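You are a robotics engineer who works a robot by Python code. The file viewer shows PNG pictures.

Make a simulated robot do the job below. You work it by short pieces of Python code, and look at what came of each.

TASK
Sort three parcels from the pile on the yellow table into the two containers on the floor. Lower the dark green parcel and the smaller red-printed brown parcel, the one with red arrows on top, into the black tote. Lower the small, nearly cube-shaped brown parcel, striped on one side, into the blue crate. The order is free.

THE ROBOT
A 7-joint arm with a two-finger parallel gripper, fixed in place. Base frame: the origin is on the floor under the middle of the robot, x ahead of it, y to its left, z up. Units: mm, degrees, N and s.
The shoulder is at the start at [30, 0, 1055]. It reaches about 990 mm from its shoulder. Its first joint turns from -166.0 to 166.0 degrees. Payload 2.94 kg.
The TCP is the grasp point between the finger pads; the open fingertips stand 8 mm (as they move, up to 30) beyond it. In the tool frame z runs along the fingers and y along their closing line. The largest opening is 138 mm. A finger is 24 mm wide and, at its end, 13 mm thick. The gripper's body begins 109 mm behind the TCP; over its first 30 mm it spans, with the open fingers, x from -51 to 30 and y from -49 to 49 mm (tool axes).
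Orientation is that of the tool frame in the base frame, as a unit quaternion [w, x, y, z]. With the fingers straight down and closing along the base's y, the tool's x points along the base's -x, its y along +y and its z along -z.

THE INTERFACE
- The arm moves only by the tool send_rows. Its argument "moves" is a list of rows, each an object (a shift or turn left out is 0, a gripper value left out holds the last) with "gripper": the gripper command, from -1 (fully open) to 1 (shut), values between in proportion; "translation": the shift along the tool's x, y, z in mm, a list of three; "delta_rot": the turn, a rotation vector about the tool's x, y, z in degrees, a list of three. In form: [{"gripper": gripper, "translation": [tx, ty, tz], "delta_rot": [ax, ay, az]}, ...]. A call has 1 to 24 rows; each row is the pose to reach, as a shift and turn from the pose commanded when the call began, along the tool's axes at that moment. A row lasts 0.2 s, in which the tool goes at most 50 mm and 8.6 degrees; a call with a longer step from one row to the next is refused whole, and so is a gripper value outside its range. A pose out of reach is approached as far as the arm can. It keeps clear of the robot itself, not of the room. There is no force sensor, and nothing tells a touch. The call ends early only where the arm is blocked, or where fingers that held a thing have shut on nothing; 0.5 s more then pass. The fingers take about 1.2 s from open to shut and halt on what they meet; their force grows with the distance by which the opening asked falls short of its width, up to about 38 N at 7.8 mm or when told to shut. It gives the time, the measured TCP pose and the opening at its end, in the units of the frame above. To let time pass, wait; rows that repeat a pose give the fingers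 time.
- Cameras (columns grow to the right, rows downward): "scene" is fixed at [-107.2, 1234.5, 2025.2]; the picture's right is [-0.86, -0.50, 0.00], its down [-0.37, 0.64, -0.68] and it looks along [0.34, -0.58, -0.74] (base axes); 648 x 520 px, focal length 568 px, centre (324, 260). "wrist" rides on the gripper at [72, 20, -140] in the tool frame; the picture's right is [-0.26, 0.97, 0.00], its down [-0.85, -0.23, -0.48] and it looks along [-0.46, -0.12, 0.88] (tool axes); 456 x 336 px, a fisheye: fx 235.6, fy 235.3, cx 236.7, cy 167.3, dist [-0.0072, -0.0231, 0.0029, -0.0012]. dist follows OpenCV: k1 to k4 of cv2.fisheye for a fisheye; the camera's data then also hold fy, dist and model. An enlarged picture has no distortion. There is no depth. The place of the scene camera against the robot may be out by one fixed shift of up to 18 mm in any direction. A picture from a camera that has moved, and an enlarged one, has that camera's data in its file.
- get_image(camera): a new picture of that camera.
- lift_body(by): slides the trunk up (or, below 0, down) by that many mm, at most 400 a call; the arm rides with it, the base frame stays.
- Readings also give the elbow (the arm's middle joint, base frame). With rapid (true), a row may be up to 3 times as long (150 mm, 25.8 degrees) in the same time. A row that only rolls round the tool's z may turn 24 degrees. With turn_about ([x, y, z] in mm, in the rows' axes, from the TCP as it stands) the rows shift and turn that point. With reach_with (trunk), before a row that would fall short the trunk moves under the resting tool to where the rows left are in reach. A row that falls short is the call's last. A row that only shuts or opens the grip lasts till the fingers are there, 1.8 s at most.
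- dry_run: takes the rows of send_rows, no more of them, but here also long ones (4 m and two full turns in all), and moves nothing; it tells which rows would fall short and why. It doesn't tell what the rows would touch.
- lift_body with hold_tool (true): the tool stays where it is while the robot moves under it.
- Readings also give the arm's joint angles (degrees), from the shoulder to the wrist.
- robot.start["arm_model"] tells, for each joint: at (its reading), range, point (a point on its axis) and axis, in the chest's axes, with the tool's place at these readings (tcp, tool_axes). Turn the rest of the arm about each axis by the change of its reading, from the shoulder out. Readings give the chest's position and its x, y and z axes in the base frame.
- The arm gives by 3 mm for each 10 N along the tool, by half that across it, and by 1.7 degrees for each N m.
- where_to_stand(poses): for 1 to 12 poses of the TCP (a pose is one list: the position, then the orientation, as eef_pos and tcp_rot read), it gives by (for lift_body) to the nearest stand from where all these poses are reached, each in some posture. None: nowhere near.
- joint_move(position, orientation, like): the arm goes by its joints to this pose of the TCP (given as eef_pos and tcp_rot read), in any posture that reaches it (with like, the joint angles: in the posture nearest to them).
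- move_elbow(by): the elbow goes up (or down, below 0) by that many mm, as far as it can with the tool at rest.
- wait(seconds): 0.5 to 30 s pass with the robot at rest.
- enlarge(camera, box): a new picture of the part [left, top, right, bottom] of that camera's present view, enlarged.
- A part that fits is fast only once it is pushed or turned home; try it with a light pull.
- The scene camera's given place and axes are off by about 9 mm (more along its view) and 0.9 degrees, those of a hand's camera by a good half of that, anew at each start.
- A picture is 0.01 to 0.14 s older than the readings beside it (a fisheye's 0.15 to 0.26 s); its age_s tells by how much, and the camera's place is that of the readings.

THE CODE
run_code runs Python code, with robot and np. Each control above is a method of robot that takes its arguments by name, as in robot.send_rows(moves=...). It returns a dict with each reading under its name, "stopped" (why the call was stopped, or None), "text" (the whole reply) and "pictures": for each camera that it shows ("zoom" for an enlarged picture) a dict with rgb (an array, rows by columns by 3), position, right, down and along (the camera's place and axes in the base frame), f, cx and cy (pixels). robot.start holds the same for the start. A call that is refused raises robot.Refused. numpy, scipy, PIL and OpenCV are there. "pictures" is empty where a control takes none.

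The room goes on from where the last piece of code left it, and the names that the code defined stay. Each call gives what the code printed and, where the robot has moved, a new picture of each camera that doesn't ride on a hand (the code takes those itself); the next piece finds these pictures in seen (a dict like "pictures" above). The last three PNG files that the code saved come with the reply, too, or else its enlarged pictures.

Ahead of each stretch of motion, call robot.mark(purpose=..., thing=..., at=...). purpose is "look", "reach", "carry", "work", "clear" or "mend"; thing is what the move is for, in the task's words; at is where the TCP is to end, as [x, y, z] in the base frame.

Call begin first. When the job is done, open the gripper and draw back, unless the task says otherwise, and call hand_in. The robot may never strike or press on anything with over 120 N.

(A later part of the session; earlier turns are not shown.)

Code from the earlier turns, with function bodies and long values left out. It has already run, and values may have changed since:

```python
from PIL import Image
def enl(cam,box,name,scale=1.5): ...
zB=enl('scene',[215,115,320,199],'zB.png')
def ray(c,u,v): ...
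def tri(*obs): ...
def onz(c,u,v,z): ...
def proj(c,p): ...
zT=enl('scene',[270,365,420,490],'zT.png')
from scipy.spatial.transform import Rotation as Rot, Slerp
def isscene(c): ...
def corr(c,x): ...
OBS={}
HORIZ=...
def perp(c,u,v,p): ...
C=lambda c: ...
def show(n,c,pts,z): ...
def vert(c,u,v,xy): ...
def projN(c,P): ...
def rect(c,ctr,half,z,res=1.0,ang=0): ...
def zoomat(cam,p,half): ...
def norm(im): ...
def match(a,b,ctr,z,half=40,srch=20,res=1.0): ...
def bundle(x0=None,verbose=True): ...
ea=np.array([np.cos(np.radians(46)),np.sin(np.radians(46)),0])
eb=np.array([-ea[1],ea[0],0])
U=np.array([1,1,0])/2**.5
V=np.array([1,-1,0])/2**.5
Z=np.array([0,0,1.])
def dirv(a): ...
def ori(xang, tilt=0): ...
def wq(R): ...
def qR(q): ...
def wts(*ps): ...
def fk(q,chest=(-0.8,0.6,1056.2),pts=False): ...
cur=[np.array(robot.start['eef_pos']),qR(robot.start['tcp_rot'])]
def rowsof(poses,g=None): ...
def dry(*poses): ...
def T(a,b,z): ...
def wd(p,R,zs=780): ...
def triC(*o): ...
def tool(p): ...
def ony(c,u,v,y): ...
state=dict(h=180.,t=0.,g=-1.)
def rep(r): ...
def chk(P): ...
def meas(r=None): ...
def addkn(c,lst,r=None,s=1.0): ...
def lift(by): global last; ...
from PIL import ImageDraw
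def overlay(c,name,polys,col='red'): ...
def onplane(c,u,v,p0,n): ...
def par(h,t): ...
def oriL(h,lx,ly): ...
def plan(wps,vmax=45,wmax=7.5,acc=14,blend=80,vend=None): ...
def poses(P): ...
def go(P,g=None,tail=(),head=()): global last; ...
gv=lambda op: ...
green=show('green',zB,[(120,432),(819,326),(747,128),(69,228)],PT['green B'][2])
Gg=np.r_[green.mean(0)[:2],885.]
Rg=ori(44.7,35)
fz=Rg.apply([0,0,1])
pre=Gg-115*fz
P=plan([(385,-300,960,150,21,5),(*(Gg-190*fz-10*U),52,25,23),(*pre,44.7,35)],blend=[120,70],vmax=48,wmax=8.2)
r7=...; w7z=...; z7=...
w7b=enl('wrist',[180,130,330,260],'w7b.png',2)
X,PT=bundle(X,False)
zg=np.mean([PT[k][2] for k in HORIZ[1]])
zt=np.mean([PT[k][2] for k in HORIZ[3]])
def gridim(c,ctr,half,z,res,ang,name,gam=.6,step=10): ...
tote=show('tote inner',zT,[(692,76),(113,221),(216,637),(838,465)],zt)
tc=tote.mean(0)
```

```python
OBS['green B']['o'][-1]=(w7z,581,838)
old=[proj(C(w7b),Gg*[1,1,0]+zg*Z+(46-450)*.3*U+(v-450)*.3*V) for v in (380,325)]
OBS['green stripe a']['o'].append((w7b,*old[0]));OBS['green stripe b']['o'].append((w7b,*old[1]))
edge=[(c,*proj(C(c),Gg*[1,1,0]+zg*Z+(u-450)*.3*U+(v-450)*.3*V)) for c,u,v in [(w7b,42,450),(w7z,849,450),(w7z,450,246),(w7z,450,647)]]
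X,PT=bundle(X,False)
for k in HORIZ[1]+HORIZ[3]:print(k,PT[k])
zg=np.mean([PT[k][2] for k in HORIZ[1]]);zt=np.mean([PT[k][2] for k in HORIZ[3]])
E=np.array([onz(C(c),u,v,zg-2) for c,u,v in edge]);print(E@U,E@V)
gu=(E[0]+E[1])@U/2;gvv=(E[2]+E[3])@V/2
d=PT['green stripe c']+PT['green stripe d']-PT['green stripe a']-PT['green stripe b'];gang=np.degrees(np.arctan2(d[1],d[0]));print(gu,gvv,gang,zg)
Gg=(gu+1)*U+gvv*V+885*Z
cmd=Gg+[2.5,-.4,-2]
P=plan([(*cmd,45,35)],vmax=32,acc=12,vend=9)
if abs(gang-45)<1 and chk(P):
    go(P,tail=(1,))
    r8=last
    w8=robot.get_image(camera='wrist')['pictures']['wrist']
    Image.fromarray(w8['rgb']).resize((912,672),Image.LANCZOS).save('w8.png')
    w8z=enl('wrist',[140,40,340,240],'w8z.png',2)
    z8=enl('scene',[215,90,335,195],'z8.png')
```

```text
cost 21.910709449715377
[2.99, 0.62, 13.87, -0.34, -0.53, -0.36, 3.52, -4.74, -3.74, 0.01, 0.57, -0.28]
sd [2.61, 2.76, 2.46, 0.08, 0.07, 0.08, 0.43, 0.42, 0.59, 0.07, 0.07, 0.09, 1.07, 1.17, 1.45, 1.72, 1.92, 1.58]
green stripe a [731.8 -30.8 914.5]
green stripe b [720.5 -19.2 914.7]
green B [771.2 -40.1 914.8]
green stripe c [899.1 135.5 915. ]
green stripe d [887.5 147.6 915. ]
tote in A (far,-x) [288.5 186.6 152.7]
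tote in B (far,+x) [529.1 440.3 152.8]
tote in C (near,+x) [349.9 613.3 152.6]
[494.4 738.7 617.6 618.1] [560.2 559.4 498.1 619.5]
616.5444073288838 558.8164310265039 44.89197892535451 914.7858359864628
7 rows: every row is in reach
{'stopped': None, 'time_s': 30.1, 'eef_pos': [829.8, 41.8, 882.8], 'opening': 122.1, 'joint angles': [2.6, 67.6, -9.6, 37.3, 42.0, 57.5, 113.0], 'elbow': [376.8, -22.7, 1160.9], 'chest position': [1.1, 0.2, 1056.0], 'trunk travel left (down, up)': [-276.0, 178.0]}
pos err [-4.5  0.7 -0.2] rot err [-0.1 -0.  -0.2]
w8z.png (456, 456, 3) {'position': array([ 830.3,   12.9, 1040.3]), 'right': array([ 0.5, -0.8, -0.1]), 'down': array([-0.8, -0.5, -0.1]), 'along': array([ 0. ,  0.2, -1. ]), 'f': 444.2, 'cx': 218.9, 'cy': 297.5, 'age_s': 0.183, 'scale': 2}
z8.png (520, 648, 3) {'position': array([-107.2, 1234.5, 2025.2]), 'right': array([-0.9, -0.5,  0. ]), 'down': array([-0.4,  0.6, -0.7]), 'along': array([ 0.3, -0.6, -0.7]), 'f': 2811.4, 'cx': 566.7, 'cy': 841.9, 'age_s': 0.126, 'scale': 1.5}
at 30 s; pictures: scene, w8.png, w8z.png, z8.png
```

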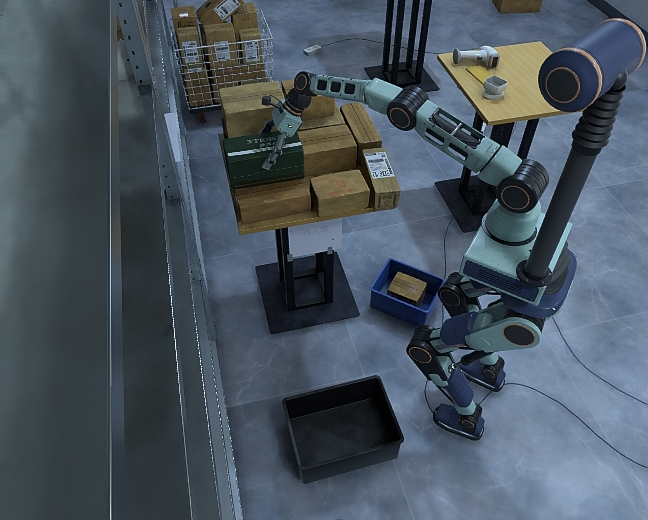

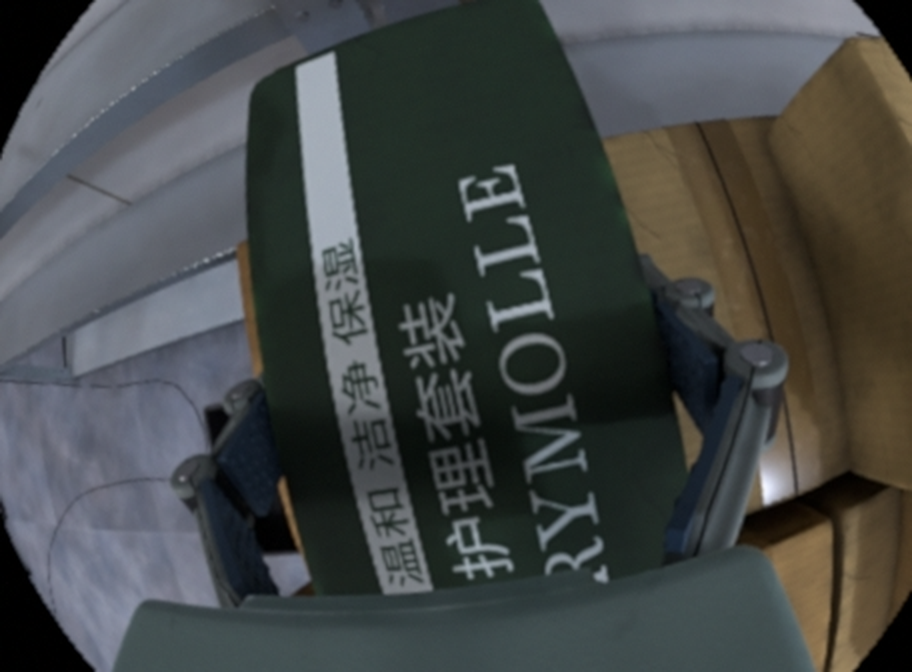

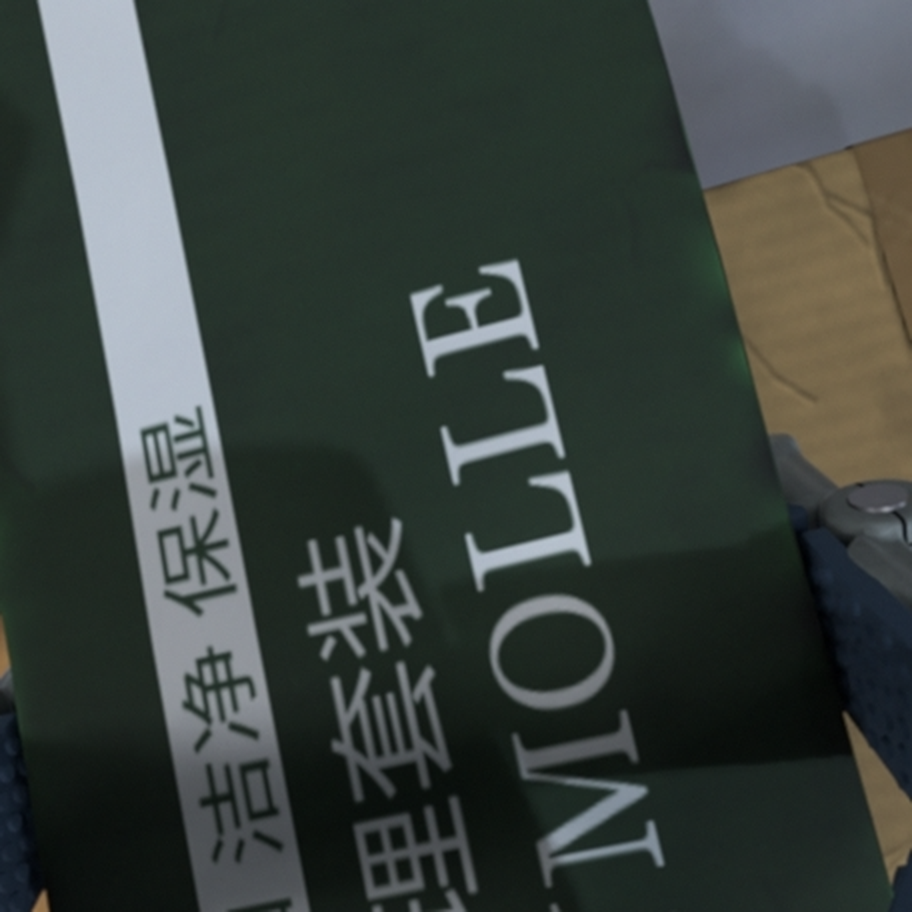

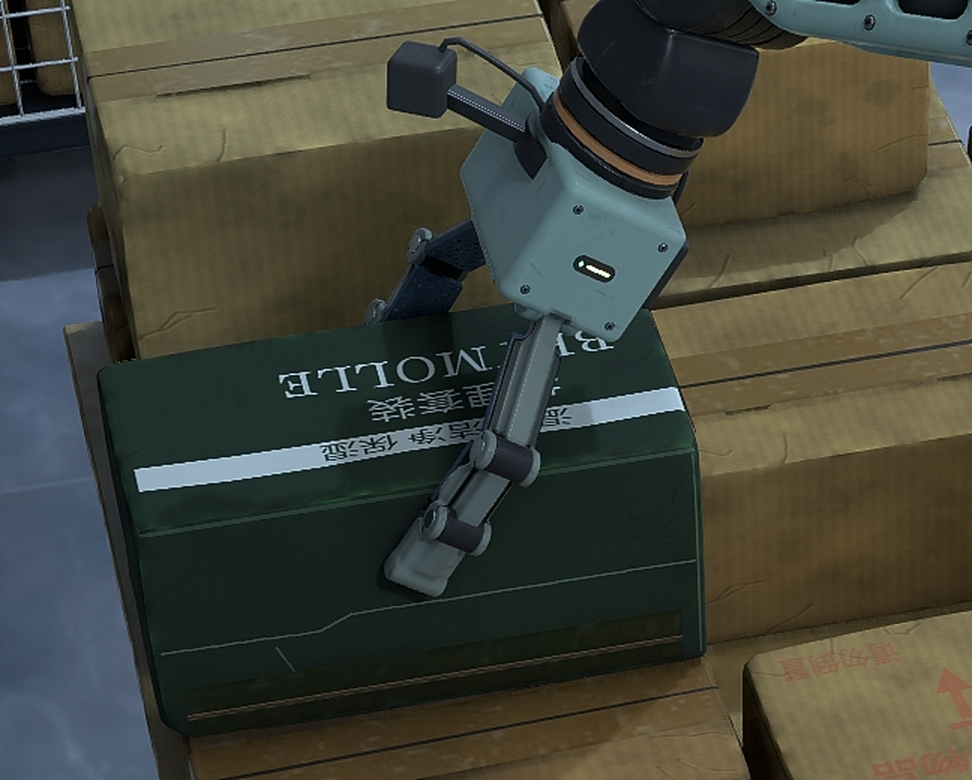

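```python
tote=show('tote inner',zT,[(692,76),(113,221),(216,637),(838,465)],zt);tc=tote.mean(0)
w8t=dict(robot.enlarge(camera='wrist',box=[110,0,290,130])['pictures']['zoom'])
P=plan([(*(cur[0]+80*Z-12*V-8*U),45,35),(*T(-75,0,950),130,35),(*T(-82,0,590),136,35)],blend=[45,130],vmax=46,wmax=7.8)
if chk(P):
    robot.mark(purpose='carry',thing='dark green parcel',at=T(-82,0,90).tolist())
    go(P)
    r9=last
    w9=robot.get_image(camera='wrist')['pictures']['wrist']
    Image.fromarray(w9['rgb']).resize((912,672),Image.LANCZOS).save('w9.png')
```

```text
tote inner z 152.7126099740112 [[285.9, 183.3], [530.9, 439.4], [349.1, 615.7], [105.6, 359.6]] ctr [317.9 399.5 152.7]
   len [354.4 253.2 353.4 252.1] ang [  46.3  135.9 -133.5  -44.4]
Traceback (most recent call last):
  File "code29", line 4, in <module>
    if chk(P):
       ~~~^^^
  File "code18", line 37, in chk
    t=dry(*poses(P))['text'];print(len(P),'rows:',t);return t.startswith('every')
      ~~~^^^^^^^^^^^
  File "code15", line 23, in dry
    r=robot.dry_run(moves=rowsof(poses));return r
Refused: the rows must be a list of 1 to 24 entries
at 30 s; pictures: 139_zoom.png
```

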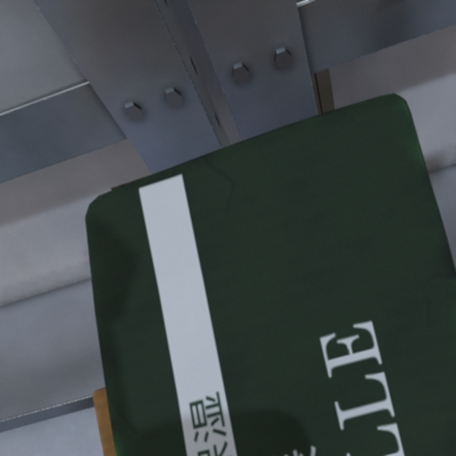

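```python
P=plan([(*(cur[0]+80*Z-12*V-8*U),45,35),(*(465*U+70*V+940*Z),112,35),(*T(-82,0,590),136,35)],blend=[45,150],vmax=47,wmax=7.8)
print(np.c_[P[:,:3]@U,P[:,:3]@V,P[:,2:4]])
if chk(P):
    robot.mark(purpose='carry',thing='dark green parcel',at=T(-82,0,90).tolist())
    go(P)
    r9=last
    w9=robot.get_image(camera='wrist')['pictures']['wrist']
    Image.fromarray(w9['rgb']).resize((912,672),Image.LANCZOS).save('w9.png')
```

```text
[[618.2 559.7 891.1  45. ]
 [616.1 556.4 912.5  45. ]
 [610.9 545.4 945.4  45.8]
 [598.  506.3 960.9  51. ]
 [584.7 462.5 958.9  57.1]
 [571.3 418.7 956.7  63.2]
 [558.  374.9 954.6  69.3]
 [544.6 331.2 952.5  75.5]
 [531.3 287.4 950.4  81.6]
 [517.9 243.6 948.3  87.7]
 [504.6 199.9 945.9  93.8]
 [491.4 156.8 938.  100. ]
 [479.  116.  921.4 105.9]
 [467.9  80.  895.6 111.4]
 [458.8  50.6 861.7 116.1]
 [451.9  28.5 822.3 119.9]
 [446.8  12.2 779.8 123. ]
 [442.   -3.3 737.  125.9]
 [437.1 -18.7 694.1 128.9]
 [432.2 -34.2 651.3 131.8]
 [428.5 -46.2 618.1 134.1]
 [426.2 -53.5 597.7 135.5]
 [425.3 -56.3 590.  136. ]]
23 rows: every row is in reach
{'stopped': None, 'time_s': 35.1, 'eef_pos': [258.8, 342.4, 589.8], 'opening': 122.1, 'joint angles': [-16.5, 70.9, 19.7, 107.0, 41.3, 21.1, 28.5], 'elbow': [363.9, 111.5, 1141.5], 'chest position': [1.3, 0.4, 1056.0], 'trunk travel left (down, up)': [-276.0, 178.0]}
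pos err [-2.1  1.9 -0.2] rot err [-0.  -0.1 -0.1]
at 35 s; pictures: scene, w9.png
```

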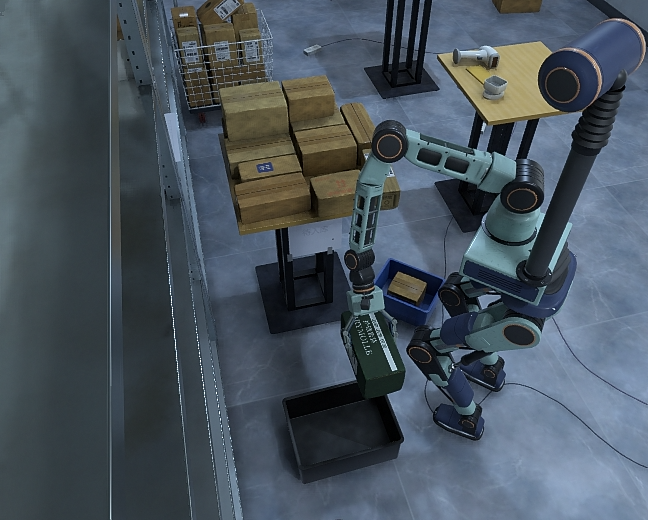

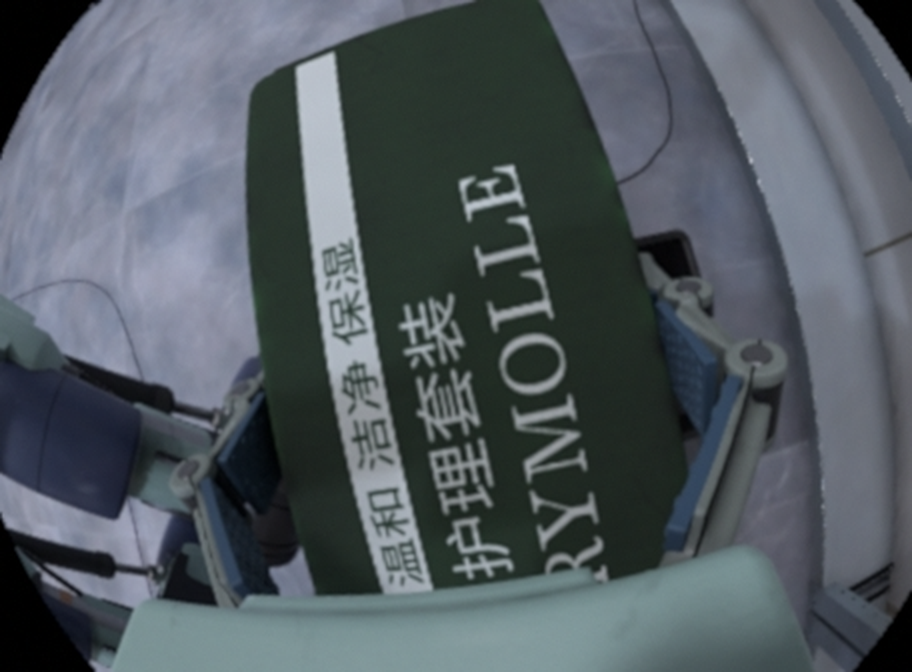

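```python
z9=zoomat('scene',cur[0],60)
w9t=dict(robot.enlarge(camera='wrist',box=[300,95,360,155])['pictures']['zoom'])
FL2=[(-60,560),(130,720)]
s9=[zoomat('scene',(*p,0),55) for p in FL2];w9f=[zoomat('wrist',(*p,0),50) for p in FL2]
lift(-270)
r10=last
w10=robot.get_image(camera='wrist')['pictures']['wrist']
Image.fromarray(w10['rgb']).resize((912,672),Image.LANCZOS).save('w10.png')
z10=enl('scene',[275,325,445,490],'z10.png',2)
w10t=enl('wrist',[295,55,415,175],'w10t.png',2)
```

```text
{'stopped': None, 'time_s': 39.1, 'eef_pos': [256.3, 341.9, 321.2], 'opening': 122.1, 'joint angles': [-17.2, 70.8, 19.0, 107.0, 43.0, 21.6, 27.2], 'elbow': [360.7, 115.8, 874.2], 'chest position': [-0.6, 0.2, 786.9], 'trunk travel left (down, up)': [-6.0, 448.0]}
pos err [-4.6  1.4  1.2] rot err [-0.1 -0.2 -0.2]
z10.png (520, 648, 3) {'position': array([-107.2, 1234.5, 2025.2]), 'right': array([-0.9, -0.5,  0. ]), 'down': array([-0.4,  0.6, -0.7]), 'along': array([ 0.3, -0.6, -0.7]), 'f': 1789.1, 'cx': 210.5, 'cy': -204.8, 'age_s': 0.126, 'scale': 2}
w10t.png (456, 456, 3) {'position': array([285.2, 341.2, 477.1]), 'right': array([ 0.8,  0.5, -0.2]), 'down': array([ 0.5, -0.8, -0.1]), 'along': array([-0.2, -0. , -1. ]), 'f': 540.2, 'cx': -136.7, 'cy': 403.4, 'age_s': 0.183, 'scale': 2}
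at 39 s; pictures: scene, w10.png, z10.png, w10t.png
```

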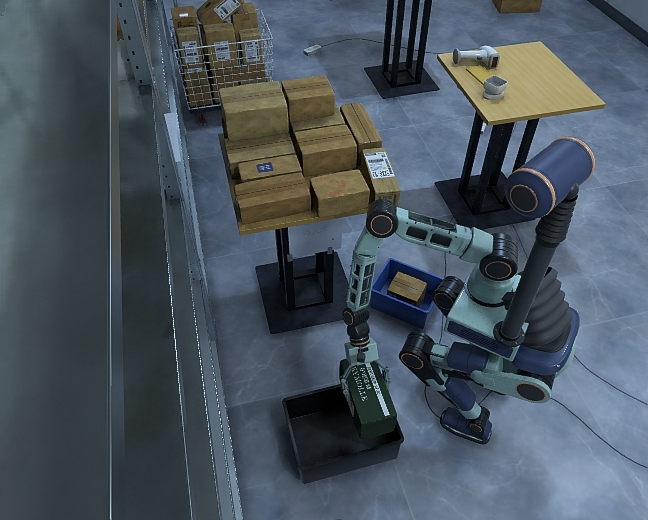

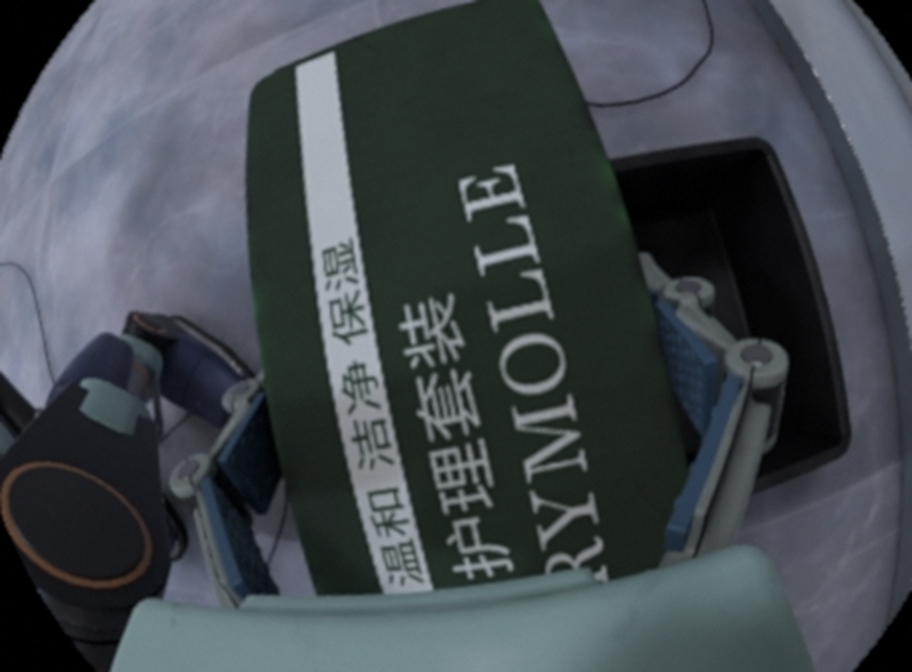

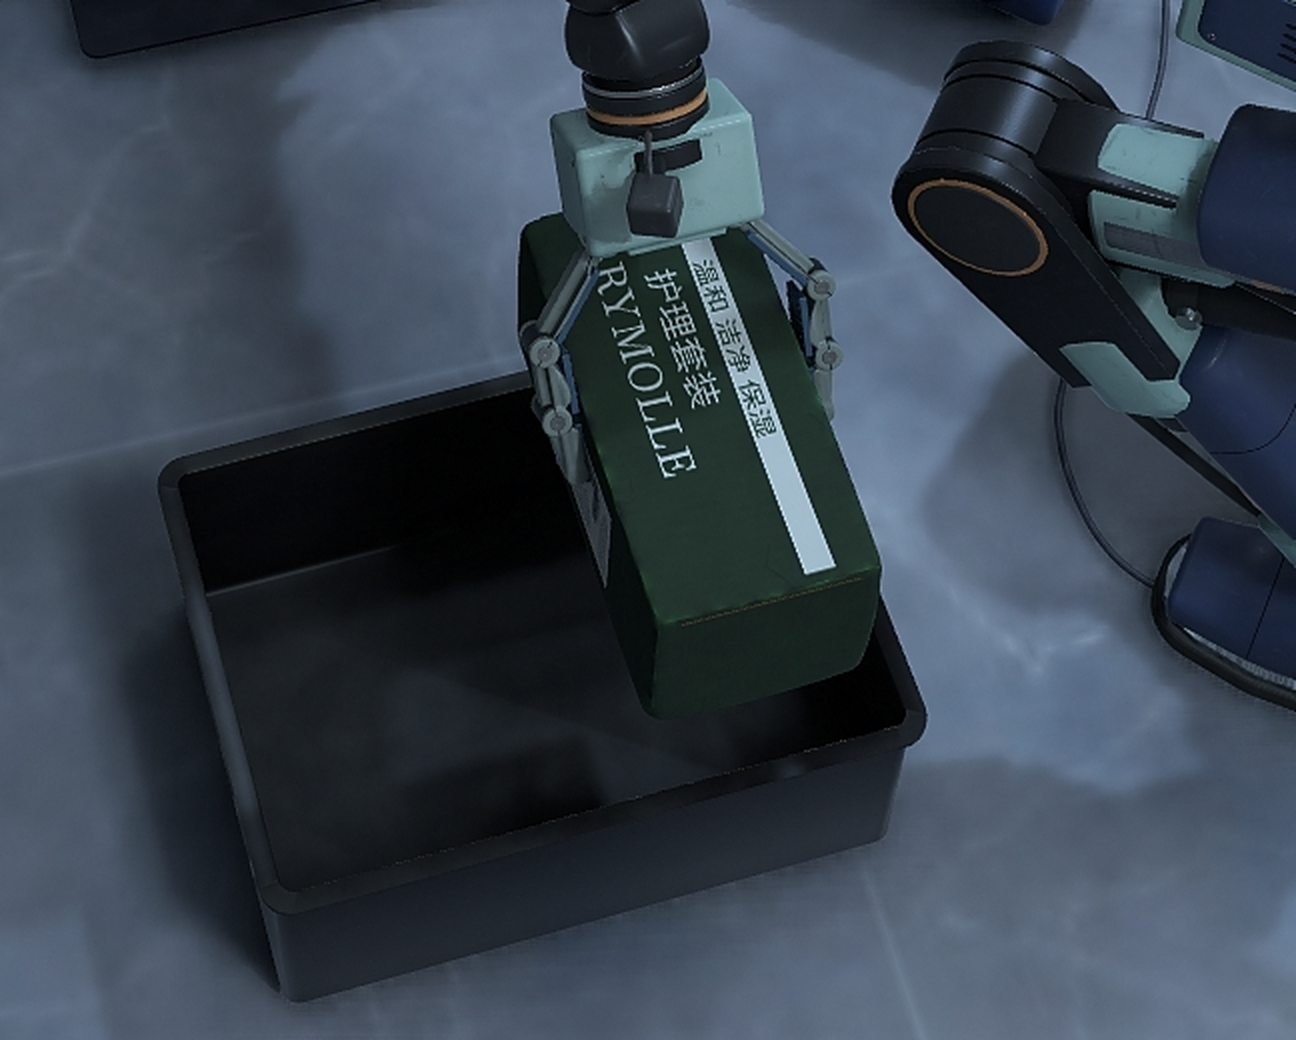

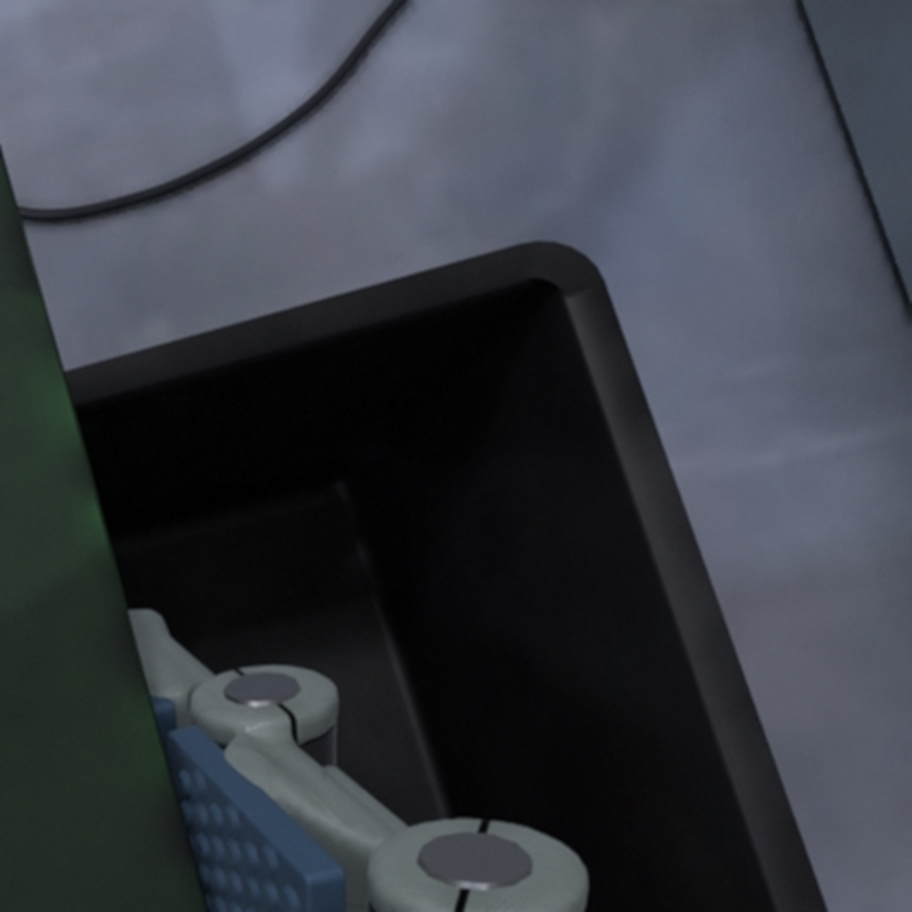

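```python
w10u=dict(robot.enlarge(camera='wrist',box=[350,170,440,260])['pictures']['zoom'])
a=rect(w10t,tc,200,zt,.4,46);b=rect(w10u,tc,200,zt,.4,46)
im=a.copy();im[600:]=b[600:]
im=Image.fromarray((255*(im/255.)**.45).astype('u1'));d=ImageDraw.Draw(im)
for aa in range(-200,200,10):
    for bb in range(-200,200,10): d.point([500+aa/.4,500-bb/.4],fill='red' if aa%50 or bb%50 else 'yellow')
im.save('t2.png')
# parcel in hand
p8,R8=meas(r8)
ga,gb=dirv(gang),dirv(gang+90)
gctr=gu*U+gvv*V
def gbox(r):
    p,R=meas(r);f=lambda q:p+R.apply(R8.inv().apply(q-p8))
    top=np.array([f(gctr+sa*122.3*ga+sb*61*gb+zg*Z) for sa,sb in [(1,1),(1,-1),(-1,-1),(-1,1)]])
    bot=np.array([f(gctr+sa*122.3*ga+sb*61*gb+797.5*Z) for sa,sb in [(1,1),(1,-1),(-1,-1),(-1,1)]])
    st=np.array([f(PT['green stripe '+k]) for k in 'abdc'])
    return top,bot,st
top,bot,st=gbox(r10)
AB=lambda P:np.c_[(P-tc)@ea,(P-tc)@eb,P[:,2]]
print(AB(top),AB(bot))
z10b=enl('scene',[325,350,420,450],'z10b.png',2)
overlay(z10b,'z10b.png',[top,bot,st,tote])
w10p=dict(robot.enlarge(camera='wrist',box=[110,0,290,130])['pictures']['zoom'],scale=2)
overlay(w10p,'w10p.png',[top,st])
```

```text
[[-143.3  127.1  352.9]
 [ -21.3  126.7  352.9]
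 [ -21.9 -117.9  353.5]
 [-143.9 -117.5  353.5]] [[-143.3  126.8  235.6]
 [ -21.3  126.4  235.6]
 [ -22.  -118.2  236.2]
 [-144.  -117.8  236.2]]
z10b.png (520, 648, 3) {'position': array([-107.2, 1234.5, 2025.2]), 'right': array([-0.9, -0.5,  0. ]), 'down': array([-0.4,  0.6, -0.7]), 'along': array([ 0.3, -0.6, -0.7]), 'f': 2951.9, 'cx': 71.8, 'cy': -468.0, 'age_s': 0.126, 'scale': 2}
at 39 s; pictures: t2.png, z10b.png, w10p.png
```

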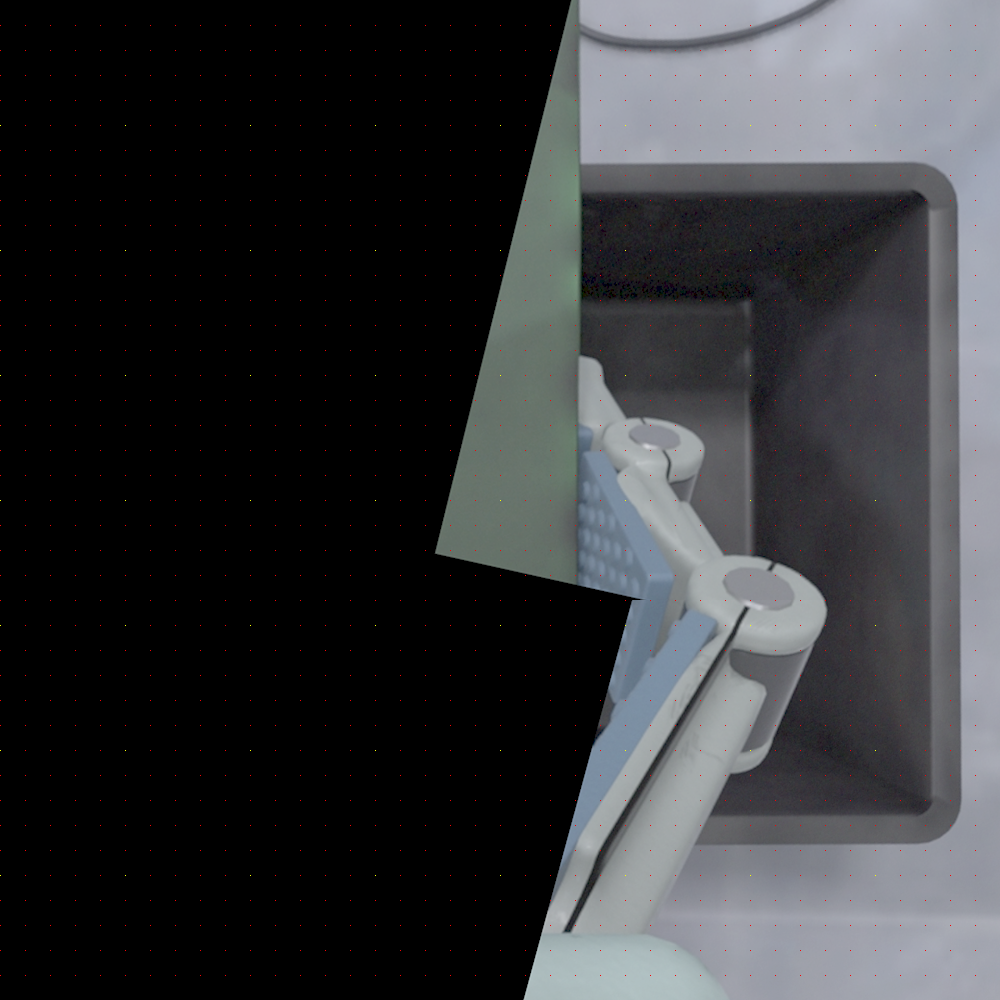

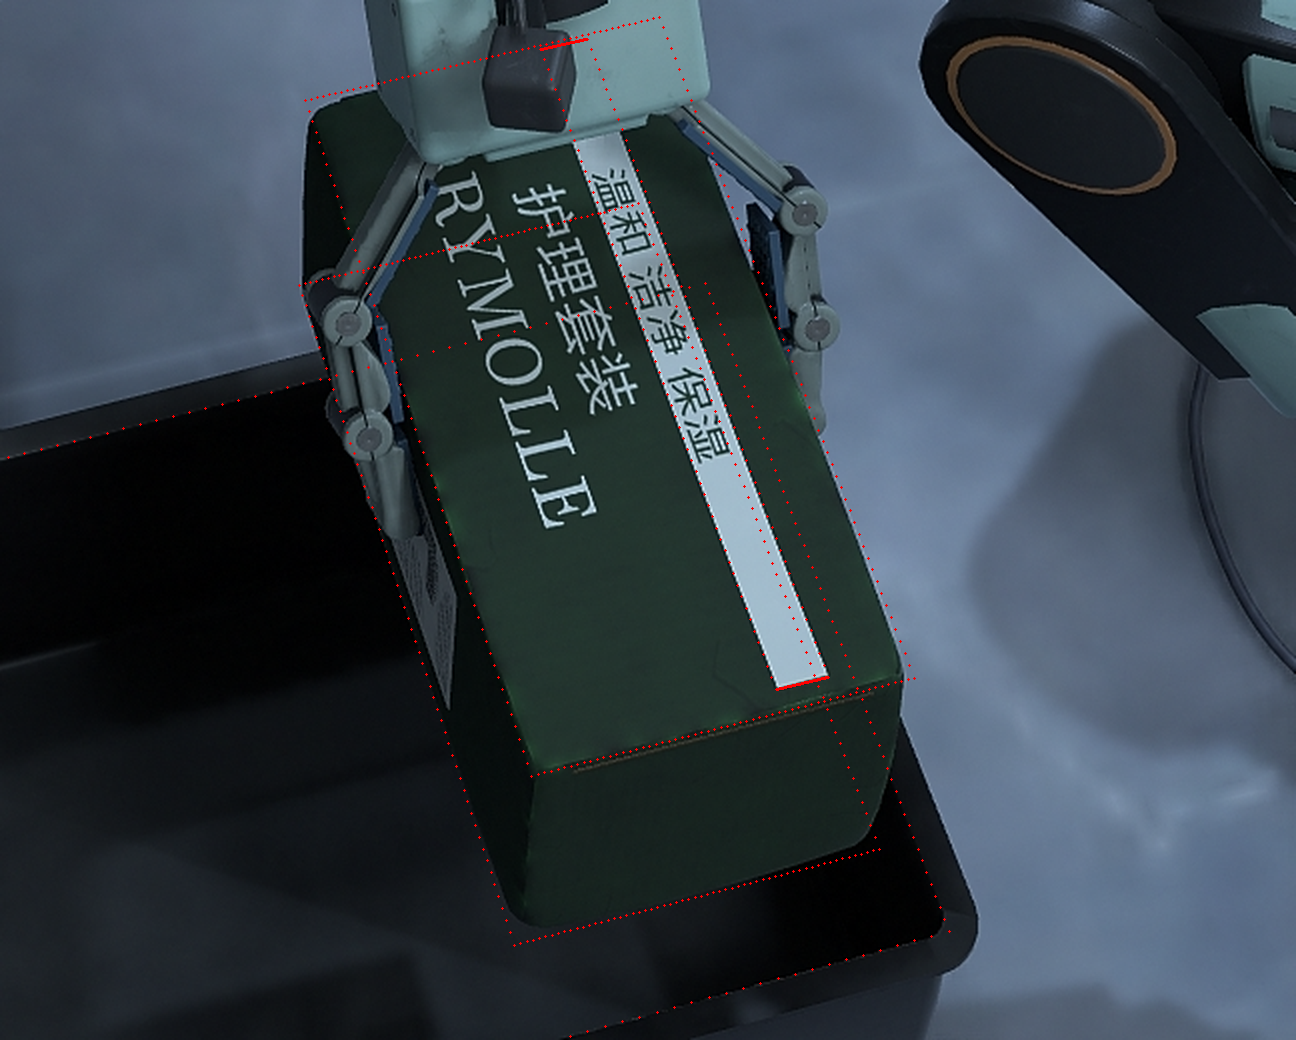

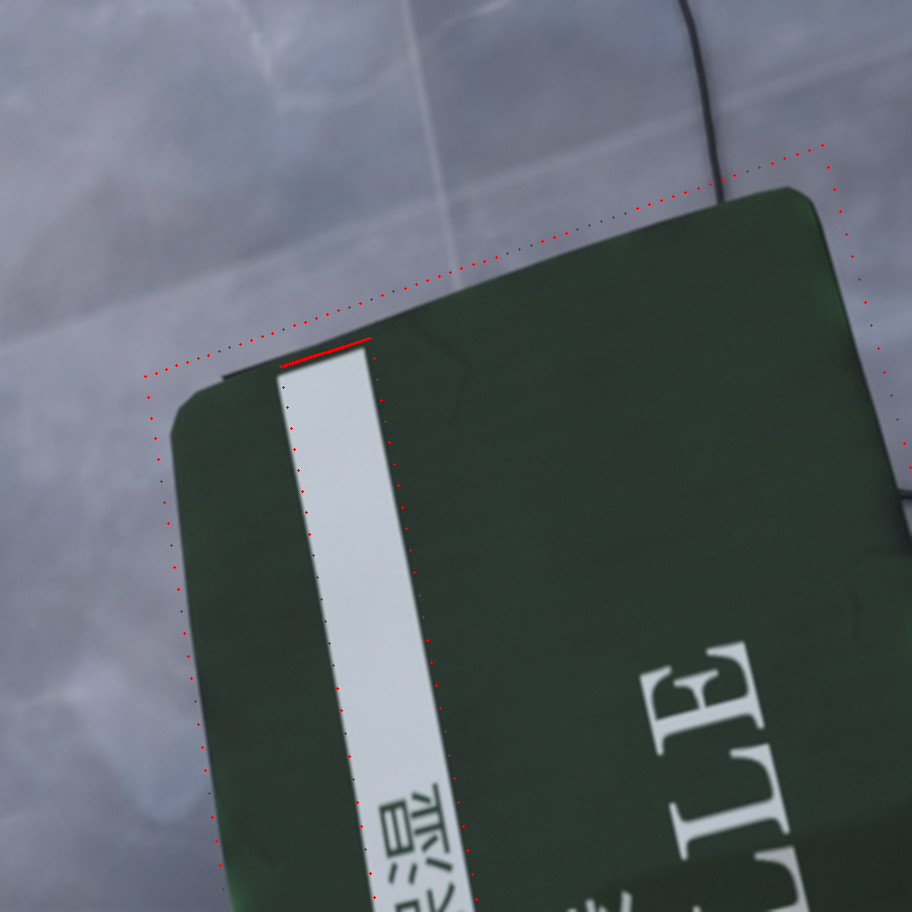

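```python
tgt=cur[0]-5.7*eb+2*ea-73*Z
P=plan([(*tgt,136.35,35.1)],vmax=28,acc=12,vend=9)
if chk(P):
    go(P)
    r11=last
    top,bot,st=gbox(r11);print(AB(top),AB(bot))
    z11=enl('scene',[325,360,420,460],'z11.png',2)
    def totemap(name,z=149.5):
        cs=[dict(robot.enlarge(camera='wrist',box=b)['pictures']['zoom']) for b in ([290,20,430,160],[340,150,456,280])]
        a,b=[rect(c,tc,200,z,.4,46) for c in cs]
        im=a.copy();im[560:]=b[560:]
        im=Image.fromarray((255*(im/255.)**.45).astype('u1'));d=ImageDraw.Draw(im)
        for aa in range(-200,200,10):
            for bb in range(-200,200,10): d.point([500+aa/.4,500-bb/.4],fill='red' if aa%50 or bb%50 else 'yellow')
        im.save(name)
    totemap('t3.png')
```

```text
6 rows: every row is in reach
{'stopped': None, 'time_s': 40.8, 'eef_pos': [262.9, 339.8, 246.7], 'opening': 122.1, 'joint angles': [-17.7, 82.2, 17.4, 96.6, 41.4, 21.9, 24.9], 'elbow': [370.6, 118.8, 802.5], 'chest position': [-0.6, 0.2, 786.9], 'trunk travel left (down, up)': [-6.0, 448.0]}
pos err [-3.5  1.8 -0.3] rot err [-0.2 -0.1  0. ]
[[-141.3  120.2  278.8]
 [ -19.4  121.1  278.4]
 [ -17.6 -123.5  278.6]
 [-139.6 -124.4  278.9]] [[-141.7  120.1  161.5]
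 [ -19.7  121.   161.2]
 [ -17.9 -123.6  161.3]
 [-139.9 -124.5  161.6]]
z11.png (520, 648, 3) {'position': array([-107.2, 1234.5, 2025.2]), 'right': array([-0.9, -0.5,  0. ]), 'down': array([-0.4,  0.6, -0.7]), 'along': array([ 0.3, -0.6, -0.7]), 'f': 2951.9, 'cx': 71.8, 'cy': -520.0, 'age_s': 0.129, 'scale': 2}
at 41 s; pictures: scene, z11.png, t3.png
```

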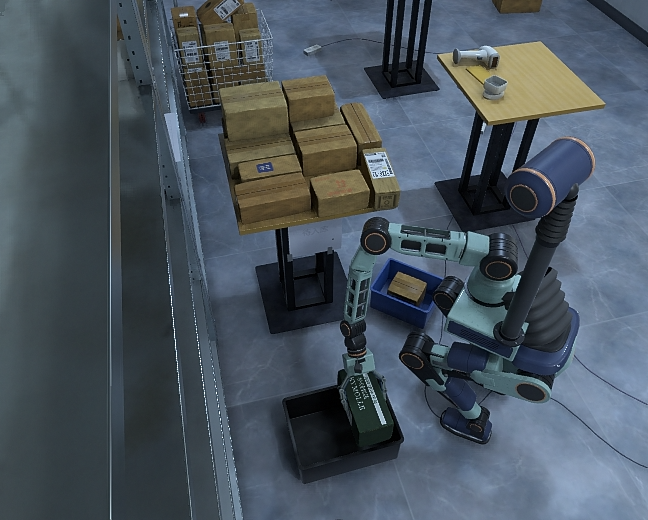

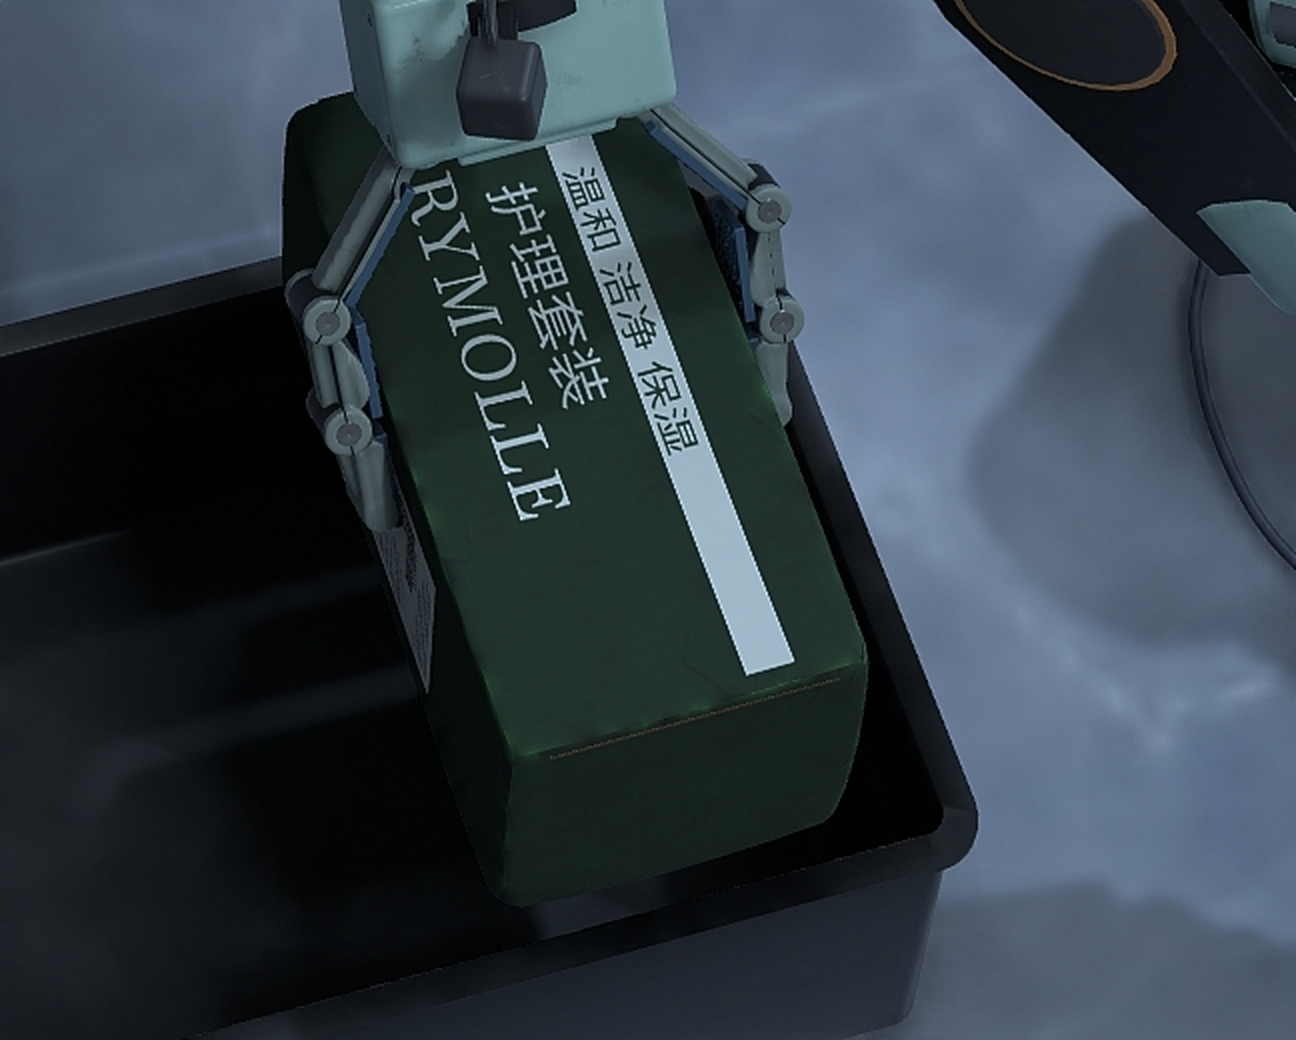

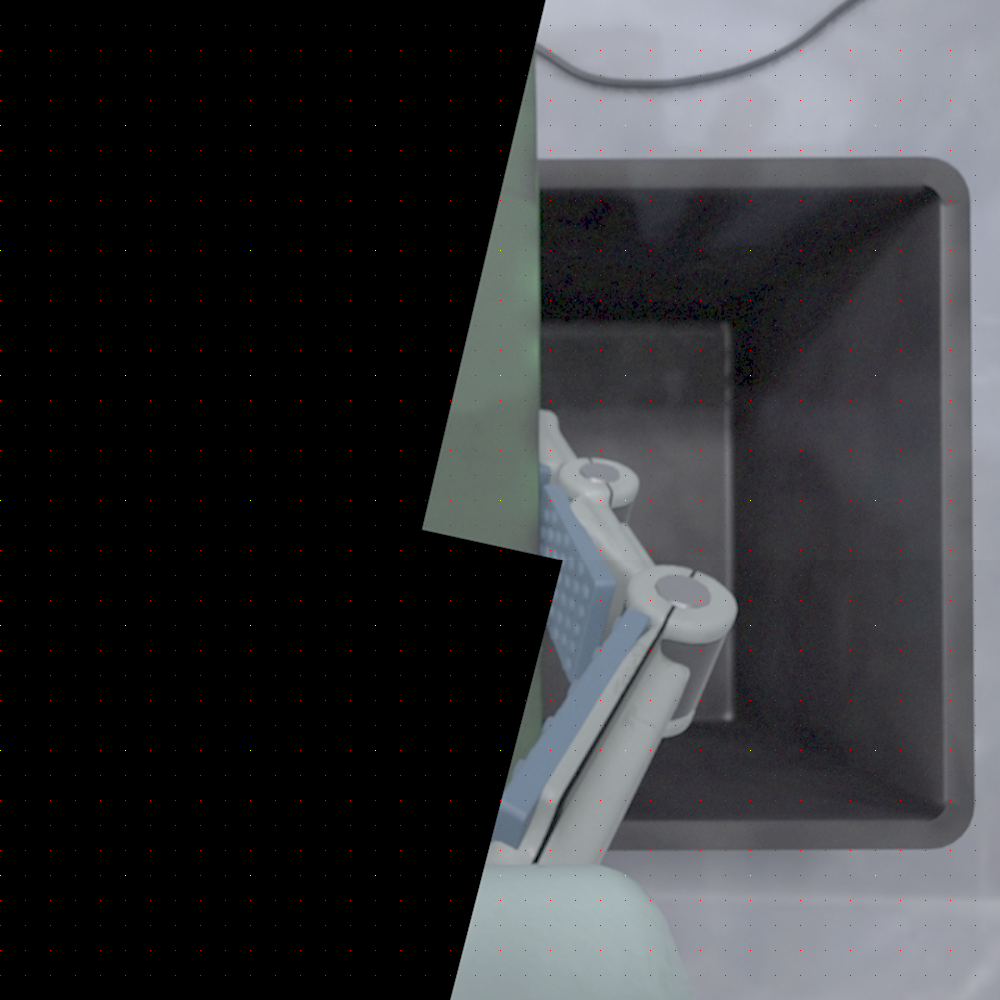

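```python
tgt=np.r_[(cur[0]+0.5*eb)[:2],89.5]
P=plan([(*tgt,136.25,35.1)],vmax=22,acc=8,vend=6)
if chk(P):
    go(P)
    r12=last
    top,bot,st=gbox(r12);print(AB(top),AB(bot))
    z12=enl('scene',[270,365,420,490],'z12.png')
    overlay(z12,'z12.png',[tote])
    w12=robot.get_image(camera='wrist')['pictures']['wrist']
    Image.fromarray(w12['rgb']).resize((912,672),Image.LANCZOS).save('w12.png')
```

```text
11 rows: every row is in reach
{'stopped': None, 'time_s': 43.3, 'eef_pos': [262.2, 339.8, 91.6], 'opening': 122.1, 'joint angles': [-21.8, 107.1, 14.5, 67.2, 39.1, 27.5, 24.7], 'elbow': [336.8, 131.6, 647.6], 'chest position': [-0.7, -0.1, 787.0], 'trunk travel left (down, up)': [-6.0, 448.0]}
pos err [-3.9  1.4  2.1] rot err [ 0.1 -0.2  0.2]
[[-142.3  120.5  123.6]
 [ -20.3  121.7  123.9]
 [ -17.9 -122.9  123.6]
 [-139.9 -124.1  123.3]] [[-142.1  120.6    6.3]
 [ -20.1  121.8    6.6]
 [ -17.7 -122.8    6.3]
 [-139.7 -124.     6. ]]
z12.png (520, 648, 3) {'position': array([-107.2, 1234.5, 2025.2]), 'right': array([-0.9, -0.5,  0. ]), 'down': array([-0.4,  0.6, -0.7]), 'along': array([ 0.3, -0.6, -0.7]), 'f': 2361.5, 'cx': 236.6, 'cy': -436.8, 'age_s': 0.117, 'scale': 1.5}
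at 43 s; pictures: scene, z12.png, w12.png
```

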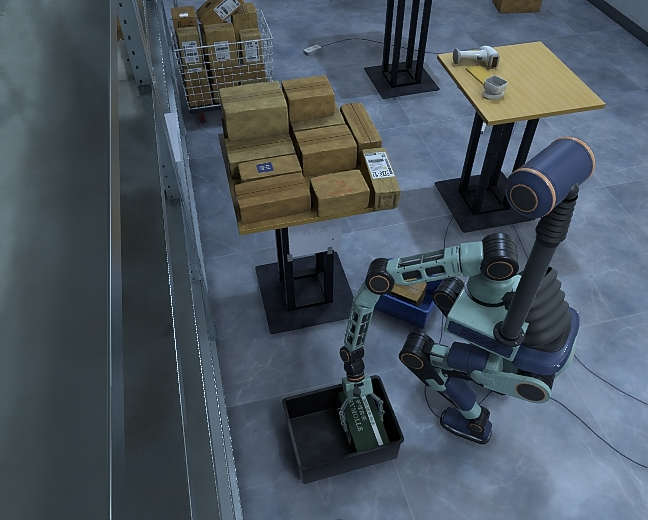

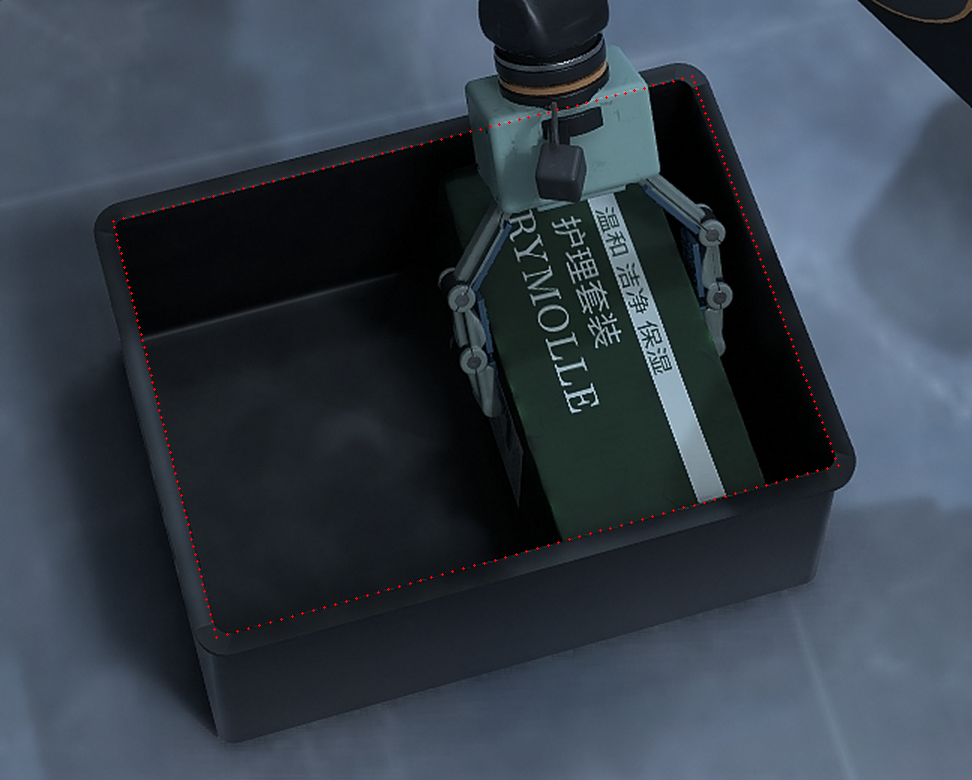

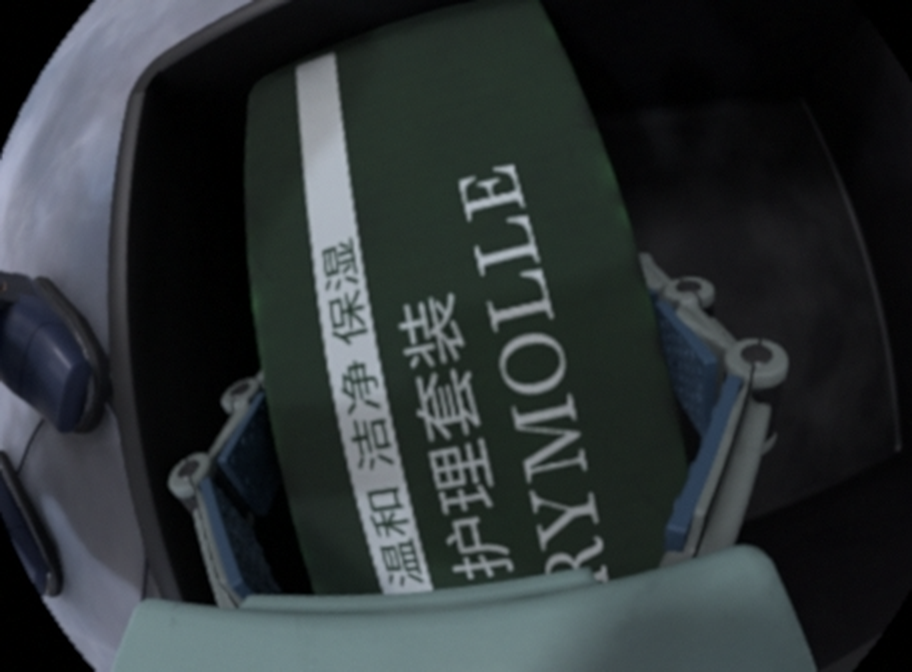

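```python
for t,b in [(18,0),(20,-10),(22,-10)]:
    R=ori(226.3,-t)
    print(t,b,dry((T(-80,0,400),cur[1]),(T(78,b,400),R),(T(78,b,200),R),(T(78,b,100),R),(T(78,b,52),R))['text'])
P=plan([(*(cur[0]+115*Z),136.25,35.1),(*(cur[0]+230*Z+12*ea),142,-21,23)],blend=40)
if chk(P):
    robot.mark(purpose='clear',thing='dark green parcel',at=P[-1,:3].tolist())
    go(P,head=(gv(132),))
    w13=robot.get_image(camera='wrist')['pictures']['wrist']
    Image.fromarray(w13['rgb']).resize((912,672),Image.LANCZOS).save('w13.png')
    w13z=dict(robot.enlarge(camera='wrist',box=[130,50,370,290])['pictures']['zoom'])
    gridim(w13z,tc,200,121,.4,46,'t4.png',.5)
    zC2=enl('scene',[298,140,408,228],'zC2.png')
```

```text
18 0 every row is in reach
20 -10 every row is in reach
22 -10 every row is in reach
9 rows: every row is in reach
{'stopped': None, 'time_s': 46.0, 'eef_pos': [270.4, 348.1, 321.1], 'opening': 131.3, 'joint angles': [-17.4, 69.8, 20.3, 107.3, 40.4, 17.1, 24.6], 'elbow': [359.0, 119.0, 879.6], 'chest position': [-0.7, -0.0, 786.9], 'trunk travel left (down, up)': [-6.0, 448.0]}
pos err [-4.   1.1  1.6] rot err [ 0.2  0.3 -0.3]
zC2.png (520, 648, 3) {'position': array([-107.2, 1234.5, 2025.2]), 'right': array([-0.9, -0.5,  0. ]), 'down': array([-0.4,  0.6, -0.7]), 'along': array([ 0.3, -0.6, -0.7]), 'f': 3344.2, 'cx': 153.2, 'cy': 707.7, 'age_s': 0.122, 'scale': 1.5}
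at 46 s; pictures: scene, w13.png, t4.png, zC2.png
```

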